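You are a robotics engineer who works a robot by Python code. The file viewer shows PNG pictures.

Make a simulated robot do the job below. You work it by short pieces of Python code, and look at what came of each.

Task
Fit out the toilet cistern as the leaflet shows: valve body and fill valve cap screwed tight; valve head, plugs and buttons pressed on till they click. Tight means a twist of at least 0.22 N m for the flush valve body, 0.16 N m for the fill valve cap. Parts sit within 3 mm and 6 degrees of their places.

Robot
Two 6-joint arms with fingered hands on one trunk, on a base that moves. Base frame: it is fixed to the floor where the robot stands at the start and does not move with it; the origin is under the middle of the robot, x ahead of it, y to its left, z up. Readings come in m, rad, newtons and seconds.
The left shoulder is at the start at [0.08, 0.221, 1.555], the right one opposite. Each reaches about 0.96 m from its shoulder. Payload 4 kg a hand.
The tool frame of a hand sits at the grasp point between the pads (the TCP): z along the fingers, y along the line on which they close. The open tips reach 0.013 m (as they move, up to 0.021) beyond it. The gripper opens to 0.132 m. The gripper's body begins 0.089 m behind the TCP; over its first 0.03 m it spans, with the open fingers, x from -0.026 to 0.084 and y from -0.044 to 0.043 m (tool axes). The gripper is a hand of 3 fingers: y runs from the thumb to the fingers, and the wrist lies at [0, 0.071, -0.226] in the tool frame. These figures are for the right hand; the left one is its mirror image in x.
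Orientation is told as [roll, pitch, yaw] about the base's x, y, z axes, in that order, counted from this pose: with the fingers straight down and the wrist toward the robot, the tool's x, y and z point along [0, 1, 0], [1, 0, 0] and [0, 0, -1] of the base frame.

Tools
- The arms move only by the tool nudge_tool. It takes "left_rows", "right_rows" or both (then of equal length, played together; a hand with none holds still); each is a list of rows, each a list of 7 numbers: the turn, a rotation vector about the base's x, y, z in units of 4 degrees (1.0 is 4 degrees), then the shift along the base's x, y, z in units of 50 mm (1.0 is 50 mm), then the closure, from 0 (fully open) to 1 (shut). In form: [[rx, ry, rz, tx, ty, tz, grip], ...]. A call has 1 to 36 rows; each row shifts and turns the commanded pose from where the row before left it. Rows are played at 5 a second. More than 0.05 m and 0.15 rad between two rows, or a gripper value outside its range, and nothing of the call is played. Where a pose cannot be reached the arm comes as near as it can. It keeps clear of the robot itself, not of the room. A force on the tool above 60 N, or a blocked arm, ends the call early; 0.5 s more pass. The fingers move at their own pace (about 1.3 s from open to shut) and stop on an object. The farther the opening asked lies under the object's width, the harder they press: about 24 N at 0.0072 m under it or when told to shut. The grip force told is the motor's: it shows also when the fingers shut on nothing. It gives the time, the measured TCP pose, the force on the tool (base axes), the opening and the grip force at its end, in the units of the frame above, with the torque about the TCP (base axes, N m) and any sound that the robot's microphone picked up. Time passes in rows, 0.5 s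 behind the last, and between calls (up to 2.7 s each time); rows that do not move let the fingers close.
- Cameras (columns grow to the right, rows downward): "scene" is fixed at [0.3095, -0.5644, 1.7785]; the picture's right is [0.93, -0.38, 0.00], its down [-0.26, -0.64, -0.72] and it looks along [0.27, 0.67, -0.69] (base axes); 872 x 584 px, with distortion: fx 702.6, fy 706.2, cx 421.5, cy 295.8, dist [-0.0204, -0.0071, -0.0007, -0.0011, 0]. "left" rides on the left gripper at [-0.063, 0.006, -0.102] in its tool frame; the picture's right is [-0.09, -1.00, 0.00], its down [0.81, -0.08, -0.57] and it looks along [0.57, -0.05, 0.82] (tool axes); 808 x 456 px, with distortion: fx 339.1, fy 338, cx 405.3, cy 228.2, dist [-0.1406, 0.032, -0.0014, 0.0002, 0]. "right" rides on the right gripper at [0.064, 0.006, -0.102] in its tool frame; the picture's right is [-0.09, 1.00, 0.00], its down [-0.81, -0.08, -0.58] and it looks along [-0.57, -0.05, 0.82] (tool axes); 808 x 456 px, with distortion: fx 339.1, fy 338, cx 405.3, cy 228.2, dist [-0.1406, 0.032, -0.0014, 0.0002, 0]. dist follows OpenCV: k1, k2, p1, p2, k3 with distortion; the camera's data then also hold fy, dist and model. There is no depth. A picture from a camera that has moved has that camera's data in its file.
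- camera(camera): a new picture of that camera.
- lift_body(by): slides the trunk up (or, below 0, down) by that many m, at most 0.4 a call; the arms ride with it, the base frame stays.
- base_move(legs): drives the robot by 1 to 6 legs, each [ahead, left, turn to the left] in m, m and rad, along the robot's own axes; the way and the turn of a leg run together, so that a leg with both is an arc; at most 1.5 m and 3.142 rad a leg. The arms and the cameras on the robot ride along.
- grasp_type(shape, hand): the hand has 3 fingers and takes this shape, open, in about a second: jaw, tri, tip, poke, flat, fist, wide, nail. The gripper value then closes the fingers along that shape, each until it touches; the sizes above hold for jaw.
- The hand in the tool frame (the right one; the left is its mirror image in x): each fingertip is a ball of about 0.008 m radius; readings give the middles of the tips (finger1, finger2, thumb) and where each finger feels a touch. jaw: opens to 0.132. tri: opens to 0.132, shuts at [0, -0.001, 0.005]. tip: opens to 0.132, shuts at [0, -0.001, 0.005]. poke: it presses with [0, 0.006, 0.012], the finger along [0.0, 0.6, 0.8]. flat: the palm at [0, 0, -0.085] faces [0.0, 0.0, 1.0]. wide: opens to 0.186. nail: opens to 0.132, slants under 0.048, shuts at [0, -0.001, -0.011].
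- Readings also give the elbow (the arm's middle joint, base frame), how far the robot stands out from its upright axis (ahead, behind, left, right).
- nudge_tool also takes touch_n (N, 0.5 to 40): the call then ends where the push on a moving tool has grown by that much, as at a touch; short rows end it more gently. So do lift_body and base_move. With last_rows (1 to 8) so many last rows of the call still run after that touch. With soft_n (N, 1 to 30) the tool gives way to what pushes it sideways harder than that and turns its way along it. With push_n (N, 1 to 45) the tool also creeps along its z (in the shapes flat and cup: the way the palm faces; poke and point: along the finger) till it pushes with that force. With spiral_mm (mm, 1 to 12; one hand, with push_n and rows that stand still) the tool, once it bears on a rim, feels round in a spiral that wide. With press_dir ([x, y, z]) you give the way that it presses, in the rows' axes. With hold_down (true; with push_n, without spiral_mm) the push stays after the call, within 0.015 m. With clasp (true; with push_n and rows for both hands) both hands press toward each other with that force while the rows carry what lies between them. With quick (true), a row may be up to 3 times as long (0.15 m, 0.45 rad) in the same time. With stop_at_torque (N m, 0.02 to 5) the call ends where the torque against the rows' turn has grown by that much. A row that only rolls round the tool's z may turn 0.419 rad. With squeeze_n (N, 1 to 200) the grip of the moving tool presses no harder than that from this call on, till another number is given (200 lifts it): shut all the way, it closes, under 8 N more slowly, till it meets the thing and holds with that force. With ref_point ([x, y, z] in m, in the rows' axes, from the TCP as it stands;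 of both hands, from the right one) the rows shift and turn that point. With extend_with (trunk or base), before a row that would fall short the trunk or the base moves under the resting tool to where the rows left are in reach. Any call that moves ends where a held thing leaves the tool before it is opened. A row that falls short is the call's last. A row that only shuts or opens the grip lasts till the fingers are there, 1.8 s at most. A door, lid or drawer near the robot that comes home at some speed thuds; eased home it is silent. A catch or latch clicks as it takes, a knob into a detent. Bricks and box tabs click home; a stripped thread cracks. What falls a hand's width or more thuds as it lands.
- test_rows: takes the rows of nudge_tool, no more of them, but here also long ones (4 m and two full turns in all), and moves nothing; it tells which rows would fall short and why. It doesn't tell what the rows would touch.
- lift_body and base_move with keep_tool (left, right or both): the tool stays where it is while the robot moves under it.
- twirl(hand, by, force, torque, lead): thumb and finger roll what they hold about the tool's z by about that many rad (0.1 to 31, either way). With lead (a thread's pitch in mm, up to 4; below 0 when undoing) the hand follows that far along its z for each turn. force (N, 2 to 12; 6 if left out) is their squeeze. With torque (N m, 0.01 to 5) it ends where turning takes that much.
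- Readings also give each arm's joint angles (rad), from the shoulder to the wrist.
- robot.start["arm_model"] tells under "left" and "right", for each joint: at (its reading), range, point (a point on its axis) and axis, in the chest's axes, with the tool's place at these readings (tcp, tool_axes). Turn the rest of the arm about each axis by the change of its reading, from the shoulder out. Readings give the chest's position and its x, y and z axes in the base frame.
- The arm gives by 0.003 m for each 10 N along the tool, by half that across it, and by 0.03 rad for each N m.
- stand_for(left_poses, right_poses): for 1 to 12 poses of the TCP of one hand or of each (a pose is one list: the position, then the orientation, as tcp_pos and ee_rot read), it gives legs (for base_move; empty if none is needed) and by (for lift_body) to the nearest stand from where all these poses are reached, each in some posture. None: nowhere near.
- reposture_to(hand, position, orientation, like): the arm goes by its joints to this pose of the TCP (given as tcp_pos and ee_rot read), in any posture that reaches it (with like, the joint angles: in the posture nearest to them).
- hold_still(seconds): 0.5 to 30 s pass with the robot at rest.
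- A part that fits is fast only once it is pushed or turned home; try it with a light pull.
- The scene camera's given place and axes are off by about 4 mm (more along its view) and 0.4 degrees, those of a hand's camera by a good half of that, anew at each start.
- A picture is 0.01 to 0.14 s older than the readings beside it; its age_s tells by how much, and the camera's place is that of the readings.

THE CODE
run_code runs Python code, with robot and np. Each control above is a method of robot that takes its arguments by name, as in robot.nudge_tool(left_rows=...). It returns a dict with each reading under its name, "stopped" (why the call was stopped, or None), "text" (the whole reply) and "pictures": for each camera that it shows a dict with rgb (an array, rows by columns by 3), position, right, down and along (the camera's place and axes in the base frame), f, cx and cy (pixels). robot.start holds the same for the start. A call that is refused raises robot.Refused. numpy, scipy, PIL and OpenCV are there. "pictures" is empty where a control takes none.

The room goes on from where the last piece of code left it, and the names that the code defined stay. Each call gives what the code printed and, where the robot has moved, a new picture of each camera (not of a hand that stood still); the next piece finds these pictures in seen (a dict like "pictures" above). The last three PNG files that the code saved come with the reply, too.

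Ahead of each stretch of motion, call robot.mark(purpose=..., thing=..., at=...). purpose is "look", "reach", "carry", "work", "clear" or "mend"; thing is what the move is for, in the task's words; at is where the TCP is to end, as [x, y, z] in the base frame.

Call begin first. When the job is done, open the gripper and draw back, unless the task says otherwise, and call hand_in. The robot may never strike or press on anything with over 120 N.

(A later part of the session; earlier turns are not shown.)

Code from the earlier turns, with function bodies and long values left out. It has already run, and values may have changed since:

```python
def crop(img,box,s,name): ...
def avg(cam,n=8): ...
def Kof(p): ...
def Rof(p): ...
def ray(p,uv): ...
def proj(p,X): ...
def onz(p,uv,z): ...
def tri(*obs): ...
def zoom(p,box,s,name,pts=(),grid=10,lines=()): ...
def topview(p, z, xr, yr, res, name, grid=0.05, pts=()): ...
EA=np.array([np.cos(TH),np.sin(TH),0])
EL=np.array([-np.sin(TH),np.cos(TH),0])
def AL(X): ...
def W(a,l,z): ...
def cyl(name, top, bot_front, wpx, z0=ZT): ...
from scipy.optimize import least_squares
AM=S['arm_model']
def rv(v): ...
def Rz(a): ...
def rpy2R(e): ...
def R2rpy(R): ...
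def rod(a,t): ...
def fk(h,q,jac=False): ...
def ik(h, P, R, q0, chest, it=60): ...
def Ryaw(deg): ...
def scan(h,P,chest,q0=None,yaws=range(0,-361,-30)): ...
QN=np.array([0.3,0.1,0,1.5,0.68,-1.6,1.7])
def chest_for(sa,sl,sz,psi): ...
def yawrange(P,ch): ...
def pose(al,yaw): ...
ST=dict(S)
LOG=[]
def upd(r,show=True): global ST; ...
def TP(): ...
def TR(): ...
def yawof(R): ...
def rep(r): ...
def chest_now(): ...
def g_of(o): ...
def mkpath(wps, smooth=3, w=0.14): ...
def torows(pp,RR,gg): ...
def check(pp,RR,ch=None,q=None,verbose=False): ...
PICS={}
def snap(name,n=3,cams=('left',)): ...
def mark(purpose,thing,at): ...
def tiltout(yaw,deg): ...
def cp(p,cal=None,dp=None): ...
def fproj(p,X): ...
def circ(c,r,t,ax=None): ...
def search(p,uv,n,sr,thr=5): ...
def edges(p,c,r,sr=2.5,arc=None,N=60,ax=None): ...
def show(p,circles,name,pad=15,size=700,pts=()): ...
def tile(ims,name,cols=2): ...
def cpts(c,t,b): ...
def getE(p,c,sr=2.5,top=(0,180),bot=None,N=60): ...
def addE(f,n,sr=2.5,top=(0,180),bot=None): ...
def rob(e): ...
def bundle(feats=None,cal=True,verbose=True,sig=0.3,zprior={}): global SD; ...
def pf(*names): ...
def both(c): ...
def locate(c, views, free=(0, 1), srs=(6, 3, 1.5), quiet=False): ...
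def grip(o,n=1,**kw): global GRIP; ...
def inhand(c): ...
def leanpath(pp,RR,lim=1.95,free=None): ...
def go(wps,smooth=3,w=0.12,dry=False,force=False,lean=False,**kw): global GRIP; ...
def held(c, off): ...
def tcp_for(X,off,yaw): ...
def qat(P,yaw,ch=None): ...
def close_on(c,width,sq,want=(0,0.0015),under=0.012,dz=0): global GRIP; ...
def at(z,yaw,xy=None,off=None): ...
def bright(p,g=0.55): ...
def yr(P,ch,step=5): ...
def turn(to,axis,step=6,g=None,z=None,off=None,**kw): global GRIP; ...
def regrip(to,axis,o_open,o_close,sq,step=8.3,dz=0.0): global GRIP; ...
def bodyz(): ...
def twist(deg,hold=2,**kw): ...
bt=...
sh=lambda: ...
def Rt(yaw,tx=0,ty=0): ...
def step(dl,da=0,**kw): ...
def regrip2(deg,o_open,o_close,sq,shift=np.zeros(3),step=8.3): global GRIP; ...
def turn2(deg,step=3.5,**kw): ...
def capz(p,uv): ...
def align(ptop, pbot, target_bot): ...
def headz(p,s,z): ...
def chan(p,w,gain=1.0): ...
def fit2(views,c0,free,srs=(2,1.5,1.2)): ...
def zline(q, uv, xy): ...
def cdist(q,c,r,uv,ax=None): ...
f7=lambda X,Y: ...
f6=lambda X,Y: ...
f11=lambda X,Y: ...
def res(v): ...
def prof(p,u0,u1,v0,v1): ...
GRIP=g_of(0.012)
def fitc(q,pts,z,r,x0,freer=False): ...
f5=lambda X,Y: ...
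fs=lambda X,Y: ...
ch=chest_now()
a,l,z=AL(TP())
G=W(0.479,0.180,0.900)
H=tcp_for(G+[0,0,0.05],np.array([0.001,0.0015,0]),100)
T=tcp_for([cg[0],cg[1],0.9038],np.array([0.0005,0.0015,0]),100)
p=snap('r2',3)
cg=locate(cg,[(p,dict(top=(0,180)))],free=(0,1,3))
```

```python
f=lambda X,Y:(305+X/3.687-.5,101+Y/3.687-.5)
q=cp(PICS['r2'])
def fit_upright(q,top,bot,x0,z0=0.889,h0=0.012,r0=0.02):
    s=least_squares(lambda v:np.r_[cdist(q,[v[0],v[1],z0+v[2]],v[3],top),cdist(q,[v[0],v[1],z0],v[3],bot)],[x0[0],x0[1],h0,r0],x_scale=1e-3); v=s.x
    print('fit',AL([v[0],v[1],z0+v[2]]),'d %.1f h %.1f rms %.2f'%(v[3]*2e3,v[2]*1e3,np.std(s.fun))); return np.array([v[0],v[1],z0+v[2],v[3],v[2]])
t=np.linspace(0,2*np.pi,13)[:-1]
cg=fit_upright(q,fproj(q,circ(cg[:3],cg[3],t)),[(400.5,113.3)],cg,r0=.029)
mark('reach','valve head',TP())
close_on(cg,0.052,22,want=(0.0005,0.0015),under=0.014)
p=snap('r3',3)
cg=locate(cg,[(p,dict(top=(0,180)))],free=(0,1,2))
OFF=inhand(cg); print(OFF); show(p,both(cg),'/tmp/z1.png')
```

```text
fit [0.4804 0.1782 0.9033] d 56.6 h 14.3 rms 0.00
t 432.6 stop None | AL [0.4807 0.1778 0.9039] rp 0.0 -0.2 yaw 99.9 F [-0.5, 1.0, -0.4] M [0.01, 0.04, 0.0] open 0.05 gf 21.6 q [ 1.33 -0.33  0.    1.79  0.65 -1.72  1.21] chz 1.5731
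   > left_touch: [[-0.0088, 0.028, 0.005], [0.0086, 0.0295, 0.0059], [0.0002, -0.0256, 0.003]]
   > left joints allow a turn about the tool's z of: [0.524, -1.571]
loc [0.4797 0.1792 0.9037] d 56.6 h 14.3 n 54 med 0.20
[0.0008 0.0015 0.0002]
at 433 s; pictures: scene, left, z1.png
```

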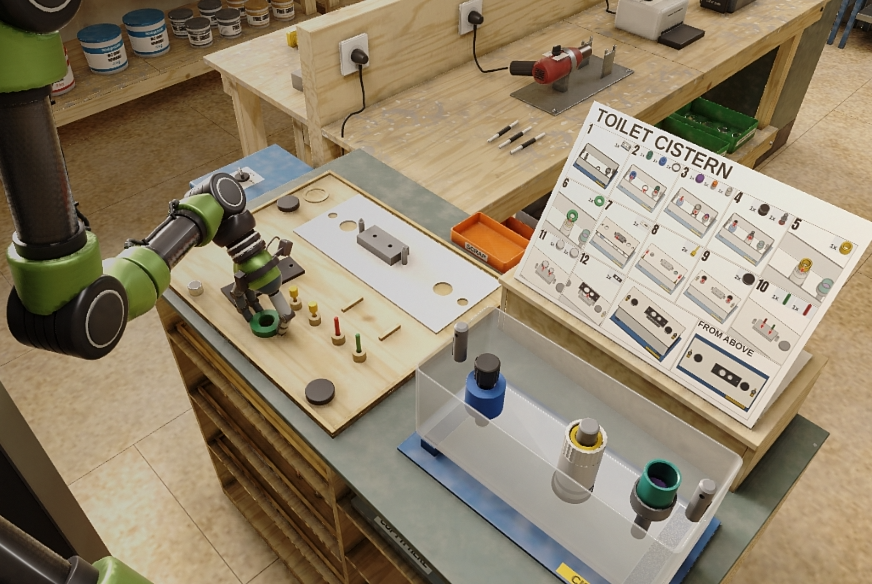

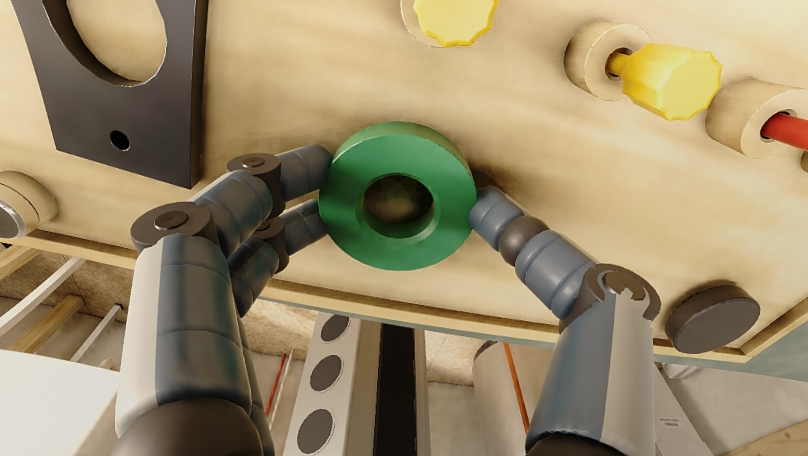

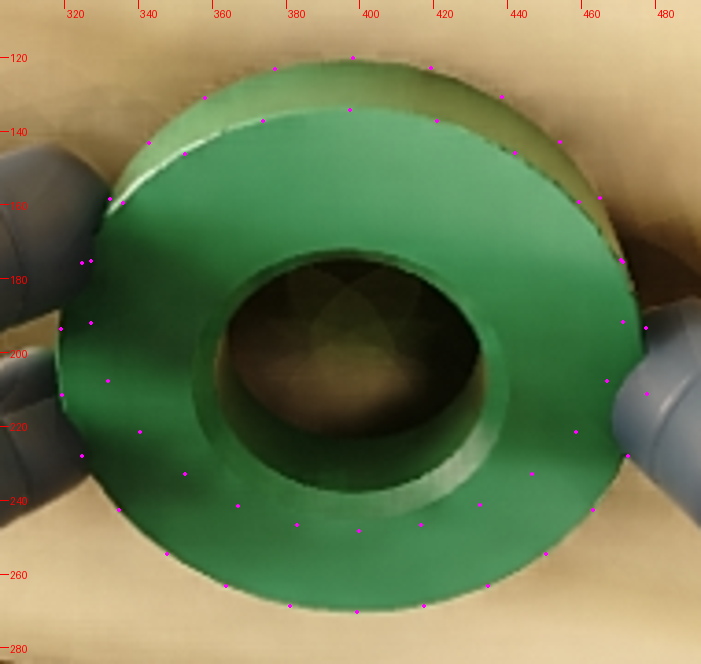

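```python
a,l,z=AL(TP())
TUBE=W(0.5997,-0.3992,1.054)
H=tcp_for([TUBE[0],TUBE[1],1.082],OFF,70)
mark('carry','valve head',H-[0,0,0.035])
go([(W(a,l,0.96),None,None,0.02),(W(0.49,0.10,1.05),98,None,0.04),(W(0.52,-0.10,1.125),90,None,0.04),(W(0.575,-0.30,1.125),78,None,0.04),(H+[0,0,0.015],70,None,0.03),(H,70,None,0.012)],lean=True)
p=snap('r4',3,cams=('left','scene'))
tile([zoom(bright(p,0.7),(310,55,490,280),5,None),zoom(bright(PICS['r4_scene'],0.8),(550,375,635,475),10,None)],'/tmp/z1.png')
```

```text
rows 24 bad [] qmin [-0.1  -0.39  0.    1.16  0.56 -1.85  1.21] qmax [ 1.33  0.59  0.    2.31  0.72 -1.38  2.34] elbow zmin 1.197
t 438.6 stop None | AL [ 0.6014 -0.4014  1.0817] rp -0.1 0.0 yaw 70.3 F [0.4, -0.6, 0.0] M [0.01, 0.0, -0.02] open 0.0497 gf 21.5 q [-0.1   0.58  0.    1.19  0.6  -1.39  2.12] chz 1.5711
   > left_touch: [[-0.0089, 0.0299, 0.0052], [0.009, 0.0296, 0.005], [0.0003, -0.0266, 0.0032]]
   > left joints allow a turn about the tool's z of: [1.222, -0.698]
at 439 s; pictures: scene, left, z1.png
```

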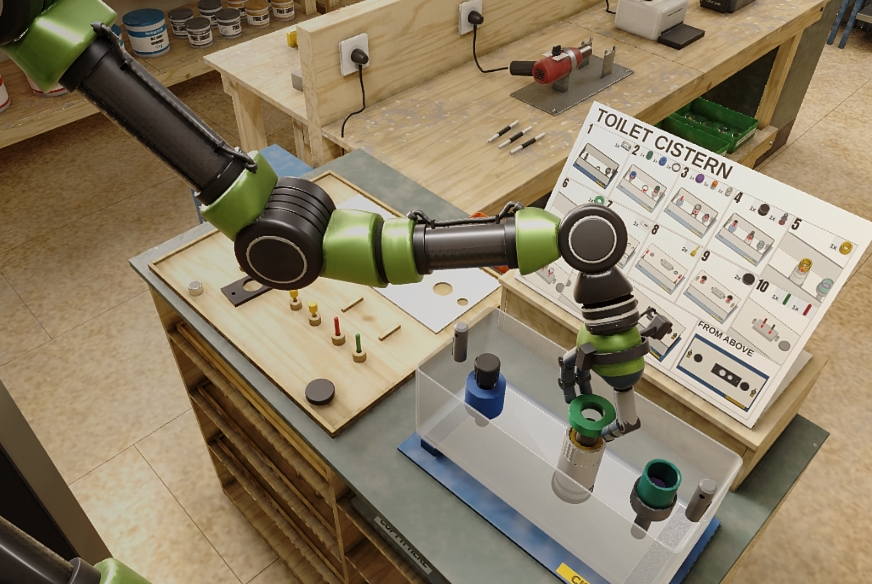

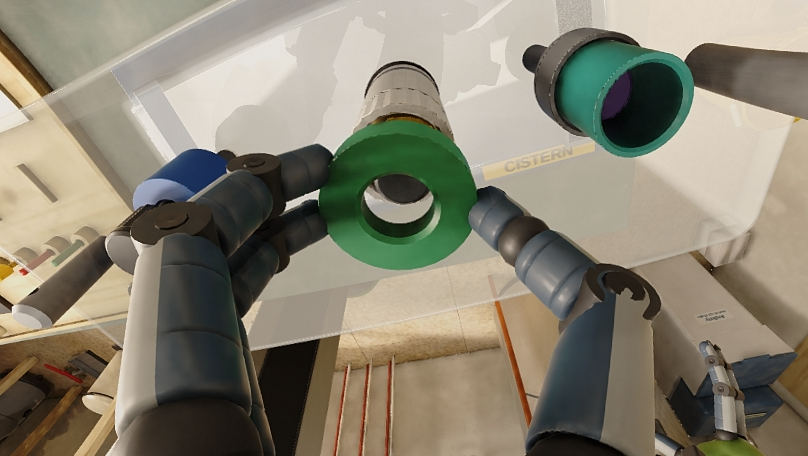

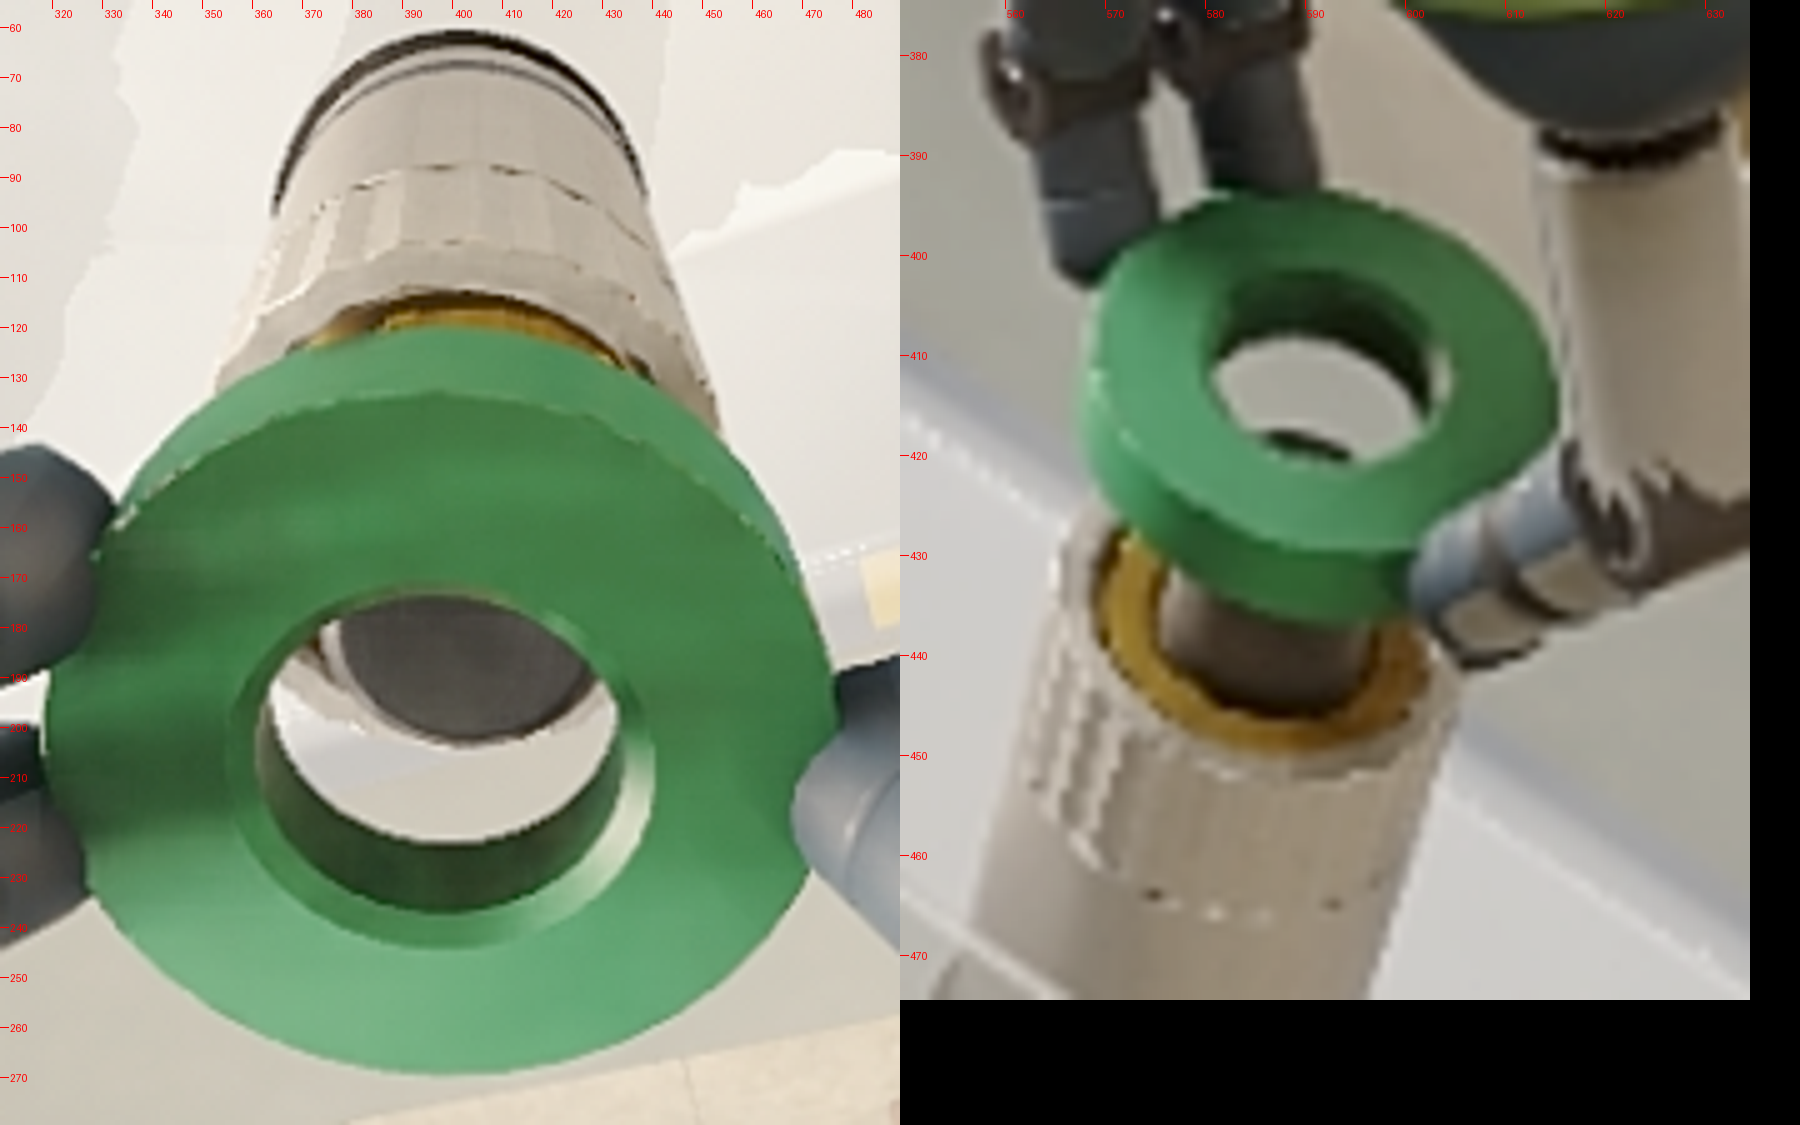

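```python
p=PICS['r4']; q=cp(p); c=held(cg,OFF)
f=lambda X,Y:(310+X/5-.5,55+Y/5-.5)
c=locate(c,[(p,dict(top=(0,180)))],free=(0,1,2))
et=getE(p,c,1.5,top=(0,55))[1]; et2=getE(p,c,1.5,top=(180,60))[1]
top=np.vstack([et,et2,[f(46,720)]])
eb=getE(p,c,2,top=None,bot=(0,45))[1]
cb=c.copy(); cb[3]=0.0133; ib=getE(p,cb,3,top=None,bot=(180,70))[1]
def res(v):
    ax=np.array([v[3],v[4],1]); ax/=np.linalg.norm(ax); T=v[:3]
    return np.r_[cdist(q,T,cg[3],top,ax),cdist(q,T-cg[4]*ax,cg[3],eb,ax),cdist(q,T-cg[4]*ax,v[5],ib,ax)]
s=least_squares(res,[*c[:3],0,0,.0133],x_scale=[1e-3]*3+[.02,.02,1e-3],loss='cauchy',f_scale=.4); v=s.x
ax=np.array([v[3],v[4],1]); ax/=np.linalg.norm(ax)
print('ring top',AL(v[:3]),'axis in tool',np.degrees(TR().T@ax)[:2],'bore',v[5]*2e3,np.median(abs(s.fun)),len(ib),len(eb))
RB=v[:3]-cg[4]*ax; print('ring foot',AL(RB))
tb,e=fitc(q,[f(340,630),f(380,705),f(470,738),f(555,708),f(592,660)],1.0545,0.0111,TUBE); print('tube',AL(tb[:3]),e)
b,e=fitc(q,[f(217,385),f(722,425),f(460,240),f(330,275),f(600,275)],1.033,.0263,bt); print('body',AL(b[:3]),e)
qs=cp(PICS['r4_scene']); fs=lambda X,Y:(550+(X-900)/10-.5,375+Y/10-.5)
a_,e=fitc(qs,[fs(1093,350),fs(1561,400),fs(1295,187),fs(1355,550),fs(1220,520)],v[2],cg[3],v); print('scene ring',AL(a_[:3]),e)
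zz=PICS['r1_scene']; f9=lambda X,Y:(550+X/9-.5,400+Y/9-.5)
a_,e=fitc(qs,[f9(270,225),f9(442,245),f9(345,162),f9(365,305)],1.0535,.0118,v); print('scene tube',AL(a_[:3]),e)
```

```text
loc [ 0.6001 -0.4008  1.0822] d 56.6 h 14.3 n 55 med 0.21
ring top [ 0.6002 -0.4006  1.0822] axis in tool [-0.0665  1.0333] bore 28.997353298608438 0.16625340709352793 10 15
ring foot [ 0.6001 -0.4008  1.0678]
tube [ 0.5979 -0.402   1.0545] 0.08557436587510019
body [ 0.5988 -0.4015  1.033 ] 0.4084788528757736
scene ring [ 0.5988 -0.3989  1.0822] 0.3042147831225387
scene tube [ 0.599  -0.4     1.0535] 0.0749907365143458
at 439 s; pictures: none, as the robot has not moved
```

```python
a,l,z=AL(TP()); a-=0.0012; l-=0.0016
mark('carry','valve head',W(a,l,1.047))
r=go([(W(a,l,z-0.008),None,None,0.005),(W(a,l,1.040),None,None,0.004)],smooth=1,touch_n=4)
p=snap('r5',3,cams=('left','scene'))
tile([zoom(bright(p,0.7),(310,55,490,280),5,None),zoom(bright(PICS['r5_scene'],0.8),(550,385,635,485),10,None)],'/tmp/z1.png')
```

```text
rows 11 bad [] qmin [-0.1   0.59  0.    1.04  0.6  -1.39  2.04] qmax [-0.1   0.59  0.    1.17  0.61 -1.29  2.11] elbow zmin 1.281
t 441.4 stop stopped in row 11 (left hand): the force on the tool changed by as much as was asked; the commanded pose now lies on the row's line, as far along as the tool got | AL [ 0.5998 -0.4023  1.0476] rp 0.0 -0.1 yaw 70.3 F [-2.4, 2.4, -0.6] M [0.08, 0.02, -0.02] open 0.0489 gf 21.5 q [-0.1   0.58  0.    1.09  0.61 -1.31  2.06] chz 1.5711
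   > left_touch: [[-0.0092, 0.0273, 0.0047], [0.0086, 0.0288, 0.0046], [-0.0007, -0.0256, 0.004]]
   > left joints allow a turn about the tool's z of: [1.047, -0.698]
   > heard: snap
   > stopped in row 11 (left hand): the force on the tool changed by as much as was asked; the commanded pose now lies on the row's line, as far along as the tool got
at 441 s; pictures: scene, left, z1.png
```

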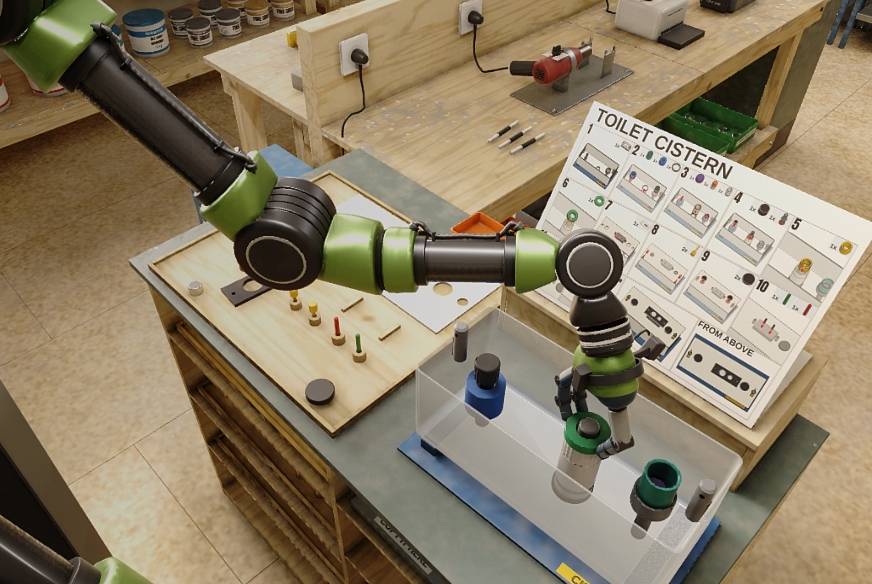

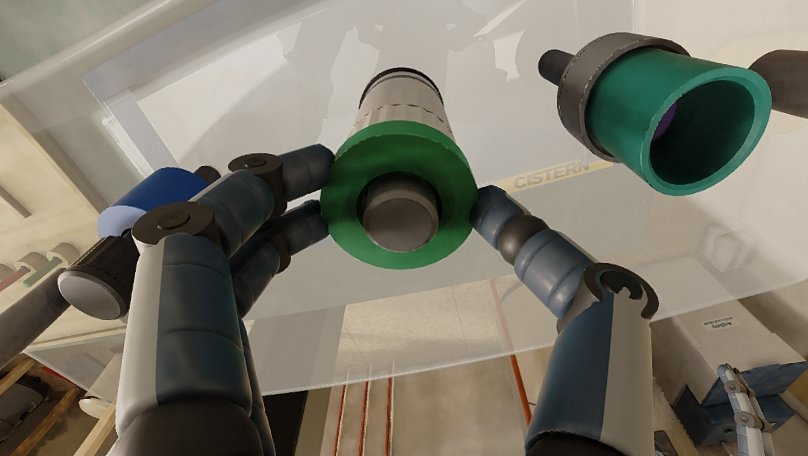

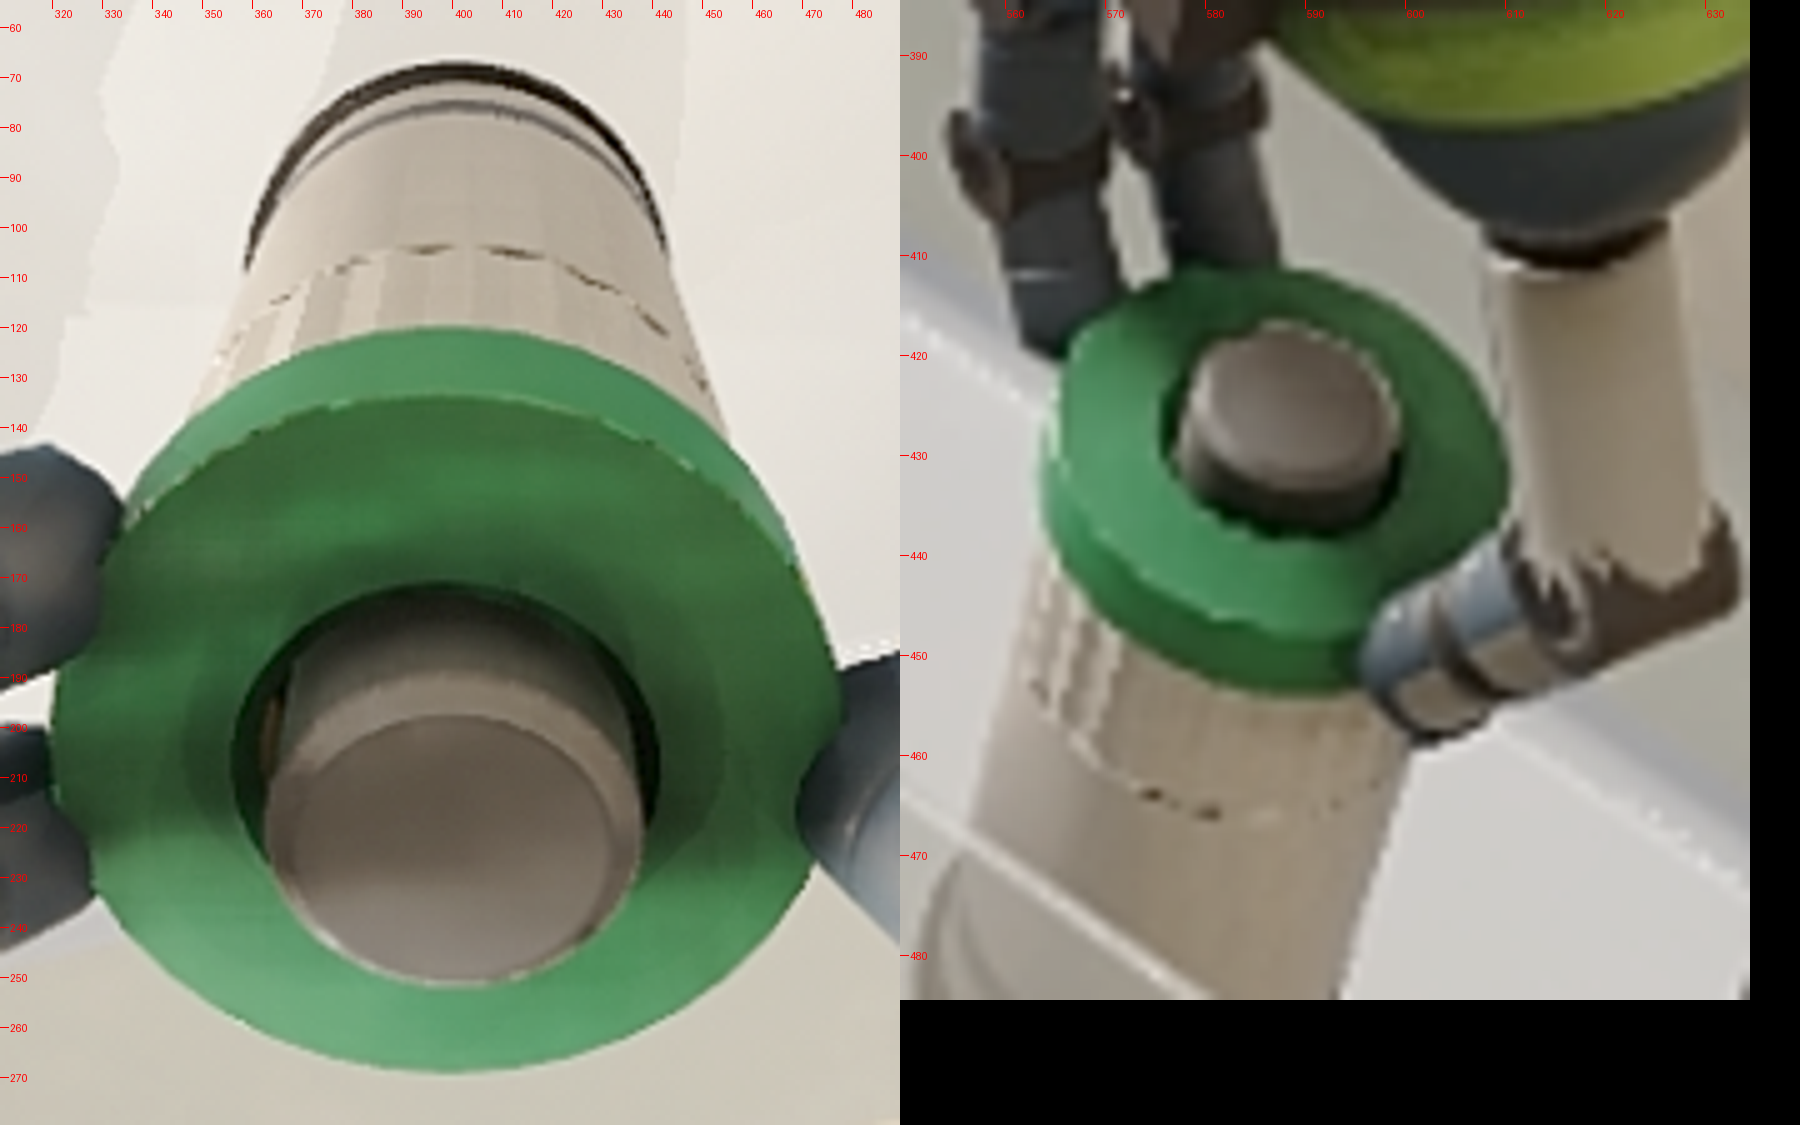

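```python
mark('work','valve head',TP())
r=robot.nudge_tool(left_rows=[[0,0,0,0,0,0.025,GRIP]]*2); upd(r)
print(ST['left_fingertips'])
```

```text
t 442.0 stop None | AL [ 0.5997 -0.4022  1.0479] rp 0.0 -0.1 yaw 70.3 F [-1.2, 3.2, -4.6] M [0.06, 0.0, 0.01] open 0.0485 gf 22.1 q [-0.11  0.58  0.    1.09  0.6  -1.31  2.06] chz 1.5728
   > left_touch: [[-0.0089, 0.0282, 0.0052], [0.0094, 0.0293, 0.0047], [-0.0006, -0.0259, 0.004]]
   > left joints allow a turn about the tool's z of: [1.047, -0.698]
[[-0.0118, 0.0317, 0.0053], [0.012, 0.0336, 0.0059], [-0.0004, -0.0317, 0.0052]]
at 442 s; pictures: scene
```

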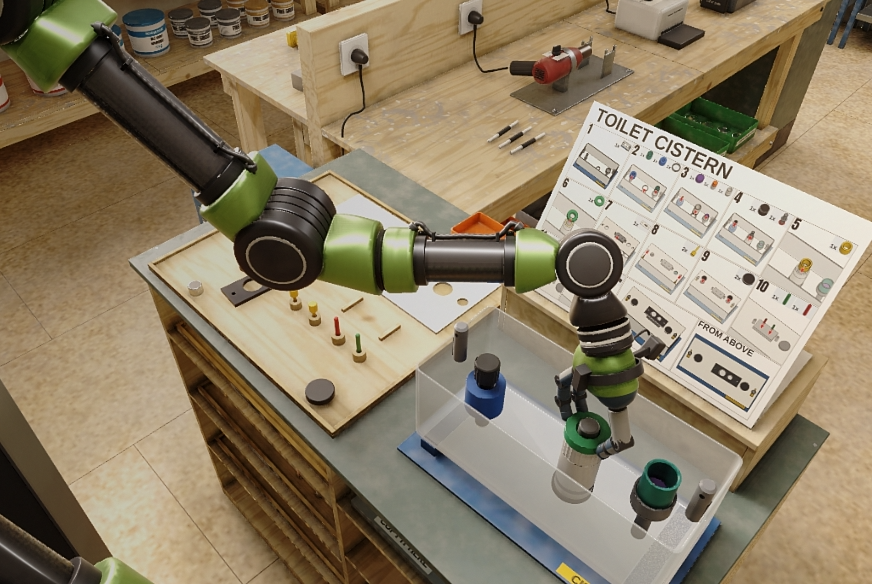

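```python
a,l,z=AL(TP())
mark('clear','valve head',W(a,l,1.12))
GRIP=g_of(0.074); upd(robot.nudge_tool(left_rows=[[0,0,0,0.01,-0.02,-0.045,GRIP]]))
print(chest_now(), QN)
```

```text
t 442.7 stop None | AL [ 0.5993 -0.4039  1.0473] rp -0.2 0.1 yaw 70.3 F [-0.4, 0.6, 0.0] M [0.01, -0.01, -0.03] open 0.0567 gf 0.0 q [-0.11  0.58  0.    1.08  0.61 -1.3   2.06] chz 1.5737
   > left_touch: [[-0.0079, 0.0308, 0.0054], [0.0086, 0.032, 0.0054], -]
   > left joints allow a turn about the tool's z of: [1.047, -0.698]
(array([0.037 , 0.0295, 1.5737]), np.float64(-0.40565340076082435)) [ 0.3   0.1   0.    1.5   0.68 -1.6   1.7 ]
at 443 s; pictures: scene, left
```

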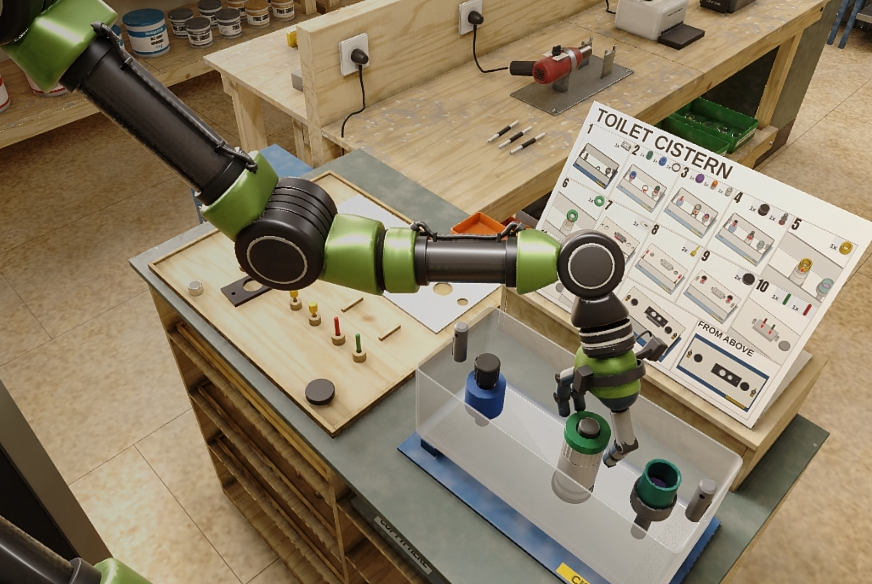

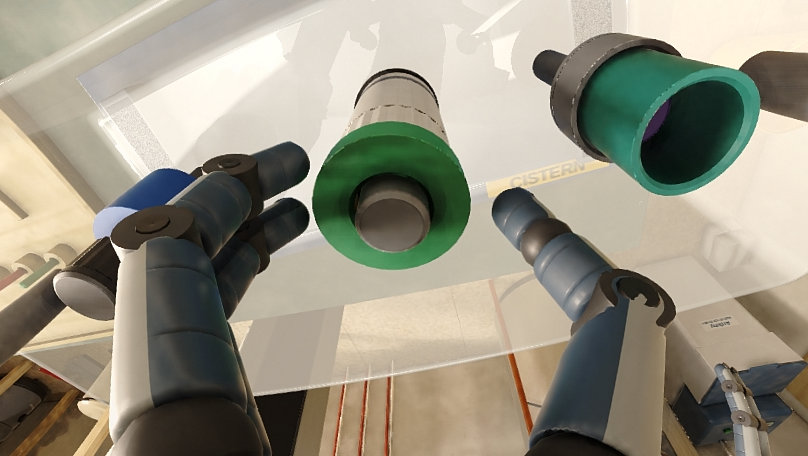

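```python
print(np.array(AM['left']['range']))
c0,h0=chest_now()
def chs(dA=0,dL=0,z=None,dh=0):
    c=c0+dA*EA+dL*EL; c=c.copy(); c[2]=c0[2] if z is None else z; return (c,h0+dh)
PL=lambda z:W(0.598,-0.381,z); PK=W(0.764,0.178,0.9075)
QP=np.array([-0.1,0.6,0,1.4,0.1,-1.9,0.9]); QK=np.array([0.9,0.0,0,1.2,0.1,-1.0,2.9])
for tx in (0,-5,-10,5):
  print('tx',tx)
  for dA,dL,z in ((0,0,1.574),(0,0,1.585),(0,0.05,1.585),(0,0.1,1.585),(-0.05,0,1.585),(-0.05,0.05,1.585),(0,-0.03,1.585)):
    ch=chs(dA,dL,z); o=[]
    for zz in (1.07,1.10,1.12,1.135):
        q,ok=ik('left',PL(zz),Rt(3.4,tx),QP,ch); o.append('%s j6 %.2f j4 %.2f'%('ok' if ok else 'NO',q[5],q[3]))
    q,ok=ik('left',PK,Rt(181.5,tx),QK,ch)
    print(dA,dL,z,o,'| pick',ok,q.round(2))
```

```text
[[-1.8675  1.8675]
 [-1.1519  2.1642]
 [ 0.      0.    ]
 [ 0.0349  2.5656]
 [-2.8623  2.8623]
 [-2.0071  2.0071]
 [-3.002   3.002 ]]
tx 0
0 0 1.574 ['ok j6 -1.92 j4 0.68', 'ok j6 -2.01 j4 0.80', 'NO j6 -2.01 j4 0.86', 'NO j6 -2.01 j4 0.91'] | pick True [ 0.92  0.19  0.    1.26  0.1  -0.75  2.98]
0 0 1.585 ['ok j6 -1.88 j4 0.63', 'ok j6 -1.98 j4 0.76', 'NO j6 -2.01 j4 0.83', 'NO j6 -2.01 j4 0.88'] | pick True [ 0.92  0.2   0.    1.21  0.11 -0.72  2.97]
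0 0.05 1.585 ['NO j6 -1.79 j4 0.43', 'NO j6 -1.64 j4 0.03', 'NO j6 -1.74 j4 0.21', 'ok j6 -1.84 j4 0.38'] | pick False [ 0.81  0.19  0.    1.23 -0.   -0.72  3.  ]
0 0.1 1.585 ['NO j6 -1.78 j4 0.60', 'NO j6 -1.82 j4 0.60', 'NO j6 -1.87 j4 0.55', 'NO j6 -1.87 j4 0.51'] | pick False [ 0.69  0.2   0.    1.22 -0.11 -0.73  3.  ]
-0.05 0 1.585 ['NO j6 -1.84 j4 0.43', 'NO j6 -1.74 j4 0.14', 'ok j6 -1.88 j4 0.40', 'ok j6 -1.95 j4 0.51'] | pick True [ 0.91  0.36  0.    0.98  0.1  -0.65  2.98]
-0.05 0.05 1.585 ['NO j6 -1.83 j4 0.60', 'NO j6 -1.90 j4 0.53', 'NO j6 -1.90 j4 0.48', 'NO j6 -1.90 j4 0.44'] | pick False [ 0.8   0.35  0.    1.   -0.01 -0.65  3.  ]
0 -0.03 1.585 ['ok j6 -1.99 j4 0.85', 'NO j6 -2.01 j4 0.95', 'NO j6 -2.01 j4 1.00', 'NO j6 -2.01 j4 1.04'] | pick True [ 0.99  0.21  0.    1.19  0.17 -0.72  2.87]
tx -5
0 0 1.574 ['ok j6 -1.92 j4 0.82', 'ok j6 -2.00 j4 0.91', 'NO j6 -2.01 j4 0.97', 'NO j6 -2.01 j4 1.00'] | pick True [ 0.92  0.24  0.    1.2   0.08 -0.84  3.  ]
0 0 1.585 ['ok j6 -1.89 j4 0.77', 'ok j6 -1.98 j4 0.88', 'NO j6 -2.01 j4 0.94', 'NO j6 -2.01 j4 0.98'] | pick True [ 0.92  0.25  0.    1.15  0.08 -0.8   2.99]
0 0.05 1.585 ['NO j6 -1.54 j4 0.03', 'ok j6 -1.75 j4 0.39', 'ok j6 -1.84 j4 0.54', 'ok j6 -1.89 j4 0.61'] | pick False [ 0.81  0.24  0.    1.17 -0.   -0.8   3.  ]
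0 0.1 1.585 ['NO j6 -1.73 j4 0.60', 'NO j6 -1.79 j4 0.52', 'NO j6 -1.79 j4 0.46', 'NO j6 -1.80 j4 0.43'] | pick False [ 0.7   0.25  0.    1.16 -0.09 -0.81  3.  ]
-0.05 0 1.585 ['NO j6 -1.67 j4 0.21', 'ok j6 -1.86 j4 0.54', 'ok j6 -1.93 j4 0.64', 'ok j6 -1.98 j4 0.70'] | pick True [ 0.9   0.43  0.    0.89  0.08 -0.71  3.  ]
-0.05 0.05 1.585 ['NO j6 -1.80 j4 0.52', 'NO j6 -1.80 j4 0.43', 'NO j6 -1.83 j4 0.43', 'NO j6 -1.66 j4 0.03'] | pick False [ 0.8   0.42  0.    0.91 -0.   -0.72  3.  ]
0 -0.03 1.585 ['ok j6 -1.98 j4 0.96', 'NO j6 -2.01 j4 1.04', 'NO j6 -2.01 j4 1.09', 'NO j6 -2.01 j4 1.13'] | pick True [ 0.98  0.27  0.    1.13  0.13 -0.8   2.91]
tx -10
0 0 1.574 ['ok j6 -1.91 j4 0.92', 'ok j6 -1.99 j4 1.01', 'NO j6 -2.01 j4 1.05', 'NO j6 -2.01 j4 1.09'] | pick False [ 0.91  0.31  0.    1.12  0.06 -0.91  3.  ]
0 0 1.585 ['ok j6 -1.88 j4 0.88', 'ok j6 -1.96 j4 0.98', 'NO j6 -2.01 j4 1.03', 'NO j6 -2.01 j4 1.06'] | pick False [ 0.91  0.32  0.    1.07  0.07 -0.87  3.  ]
0 0.05 1.585 ['ok j6 -1.65 j4 0.39', 'ok j6 -1.79 j4 0.61', 'ok j6 -1.86 j4 0.69', 'ok j6 -1.90 j4 0.75'] | pick False [ 0.81  0.31  0.    1.09 -0.   -0.87  3.  ]
0 0.1 1.585 ['NO j6 -1.70 j4 0.52', 'NO j6 -1.70 j4 0.43', 'NO j6 -1.73 j4 0.43', 'NO j6 -1.60 j4 0.12'] | pick False [ 0.7   0.32  0.    1.08 -0.07 -0.87  3.  ]
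-0.05 0 1.585 ['ok j6 -1.78 j4 0.57', 'ok j6 -1.88 j4 0.71', 'ok j6 -1.94 j4 0.79', 'ok j6 -1.98 j4 0.83'] | pick False [ 0.9   0.51  0.    0.77  0.06 -0.76  3.  ]
-0.05 0.05 1.585 ['NO j6 -1.71 j4 0.43', 'NO j6 -1.59 j4 0.11', 'NO j6 -1.58 j4 0.05', 'NO j6 -1.68 j4 0.21'] | pick False [ 0.8   0.49  0.    0.8  -0.   -0.77  3.  ]
0 -0.03 1.585 ['ok j6 -1.96 j4 1.04', 'NO j6 -2.01 j4 1.12', 'NO j6 -2.01 j4 1.17', 'NO j6 -2.01 j4 1.20'] | pick True [ 0.97  0.33  0.    1.05  0.1  -0.87  2.93]
tx 5
0 0 1.574 ['ok j6 -1.89 j4 0.47', 'ok j6 -2.00 j4 0.66', 'NO j6 -2.01 j4 0.74', 'NO j6 -2.01 j4 0.79'] | pick True [ 0.93  0.14  0.    1.3   0.13 -0.66  2.95]
0 0 1.585 ['ok j6 -1.83 j4 0.36', 'ok j6 -1.96 j4 0.60', 'NO j6 -2.01 j4 0.69', 'NO j6 -2.01 j4 0.75'] | pick True [ 0.93  0.15  0.    1.26  0.14 -0.63  2.95]
0 0.05 1.585 ['NO j6 -1.87 j4 0.49', 'NO j6 -1.88 j4 0.43', 'NO j6 -1.78 j4 0.15', 'NO j6 -1.74 j4 0.03'] | pick False [ 0.81  0.13  0.    1.27 -0.   -0.62  3.  ]
0 0.1 1.585 ['NO j6 -1.82 j4 0.60', 'NO j6 -1.86 j4 0.60', 'NO j6 -1.88 j4 0.60', 'NO j6 -1.90 j4 0.60'] | pick False [ 0.69  0.15  0.    1.27 -0.14 -0.64  3.  ]
-0.05 0 1.585 ['NO j6 -1.91 j4 0.45', 'NO j6 -1.79 j4 0.11', 'NO j6 -1.78 j4 0.03', 'NO j6 -1.82 j4 0.09'] | pick True [ 0.91  0.3   0.    1.05  0.13 -0.57  2.96]
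-0.05 0.05 1.585 ['NO j6 -1.88 j4 0.60', 'NO j6 -1.92 j4 0.60', 'NO j6 -1.97 j4 0.58', 'NO j6 -1.99 j4 0.54'] | pick False [ 0.8   0.29  0.    1.06 -0.01 -0.57  3.  ]
0 -0.03 1.585 ['ok j6 -1.98 j4 0.71', 'NO j6 -2.01 j4 0.83', 'NO j6 -2.01 j4 0.89', 'NO j6 -2.01 j4 0.94'] | pick True [ 1.    0.16  0.    1.24  0.22 -0.64  2.83]
at 443 s; pictures: none, as the robot has not moved
```

```python
AM['left']['range_true']=AM['left'].get('range_true',[list(r) for r in AM['left']['range']])
def iku(P,R,q0,ch):
    rg=[list(r) for r in AM['left']['range_true']]; rg[5]=[-2.6,2.6]; rg[6]=[-4,4]
    AM['left']['range']=rg
    try: return ik('left',P,R,q0,ch,40)
    finally: AM['left']['range']=AM['left']['range_true']
out=[]
for tx in (0,-4,-8):
  for ty in (-16,-8,0,8,16):
    best=None
    for dA in (0,-0.02,-0.04,-0.06,-0.08,-0.10):
      for dL in (0.02,0,-0.02,-0.04):
        ch=chs(dA,dL,1.585)
        q1,o1=iku(PL(1.122),Rt(3.4,tx,ty),QP,ch); q2,o2=iku(PL(1.07),Rt(3.4,tx,ty),q1,ch); q3,o3=iku(PK,Rt(181.5,tx,ty),QK,ch)
        if not(o1 and o2 and o3): continue
        m=min(2.007-abs(q1[5]),(q2[3]-0.3)*0.3,3.0-q3[6],(q3[3]-0.3)*.3)
        if best is None or m>best[0]: best=(round(m,3),dA,dL,'j6',q1[5].round(2),'j4',q2[3].round(2),'j7',q3[6].round(2),q3[3].round(2))
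    print(tx,ty,best)
print(Rt(3.4,0,10)[:,2]@EL)
```

```text
0 -16 (np.float64(-0.132), 0, -0.04, 'j6', np.float64(-2.06), 'j4', np.float64(1.17), 'j7', np.float64(3.13), np.float64(1.18))
0 -8 (np.float64(-0.033), -0.08, -0.04, 'j6', np.float64(-2.02), 'j4', np.float64(0.55), 'j7', np.float64(3.03), np.float64(0.77))
0 0 (np.float64(0.008), -0.02, 0, 'j6', np.float64(-2.0), 'j4', np.float64(0.41), 'j7', np.float64(2.98), np.float64(1.13))
0 8 (np.float64(-0.077), 0, -0.02, 'j6', np.float64(-2.08), 'j4', np.float64(0.46), 'j7', np.float64(2.78), np.float64(1.17))
0 16 None
-4 -16 (np.float64(-0.108), 0, -0.04, 'j6', np.float64(-2.04), 'j4', np.float64(1.23), 'j7', np.float64(3.11), np.float64(1.13))
-4 -8 (np.float64(-0.037), -0.08, -0.04, 'j6', np.float64(-2.02), 'j4', np.float64(0.72), 'j7', np.float64(3.04), np.float64(0.66))
-4 0 (np.float64(0.018), -0.06, -0.02, 'j6', np.float64(-1.99), 'j4', np.float64(0.4), 'j7', np.float64(2.94), np.float64(0.83))
-4 8 (np.float64(-0.007), 0, 0, 'j6', np.float64(-2.01), 'j4', np.float64(0.33), 'j7', np.float64(2.88), np.float64(1.14))
-4 16 (np.float64(-0.119), 0, -0.04, 'j6', np.float64(-2.13), 'j4', np.float64(0.42), 'j7', np.float64(2.68), np.float64(1.02))
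-8 -16 (np.float64(-0.09), 0, -0.04, 'j6', np.float64(-2.03), 'j4', np.float64(1.29), 'j7', np.float64(3.09), np.float64(1.08))
-8 -8 (np.float64(-0.027), -0.06, -0.04, 'j6', np.float64(-2.03), 'j4', np.float64(0.94), 'j7', np.float64(3.02), np.float64(0.72))
-8 0 (np.float64(0.013), -0.06, -0.02, 'j6', np.float64(-1.99), 'j4', np.float64(0.6), 'j7', np.float64(2.96), np.float64(0.73))
-8 8 (np.float64(-0.002), -0.04, -0.02, 'j6', np.float64(-2.01), 'j4', np.float64(0.38), 'j7', np.float64(2.85), np.float64(0.83))
-8 16 (np.float64(-0.079), -0.02, -0.04, 'j6', np.float64(-2.09), 'j4', np.float64(0.37), 'j7', np.float64(2.72), np.float64(0.84))
0.17334252699351196
at 443 s; pictures: none, as the robot has not moved
```

```python
snap('s1',6,cams=('scene',))
S=PICS['s1_scene']
tile([zoom(S,(440,312,485,372),12,None),zoom(S,(680,470,725,530),12,None),zoom(PICS['v9'],(100,170,190,255),8,None),zoom(PICS['v9'],(600,10,710,85),7,None),zoom(PICS['v10'],(10,225,120,335),6.5,None),zoom(PICS['r4'],(5,225,120,340),6.2,None)],'/tmp/z1.png',3)
zoom(S,(285,185,510,340),7,'/tmp/z2.png')
```

```text
at 443 s; pictures: z2.png
```

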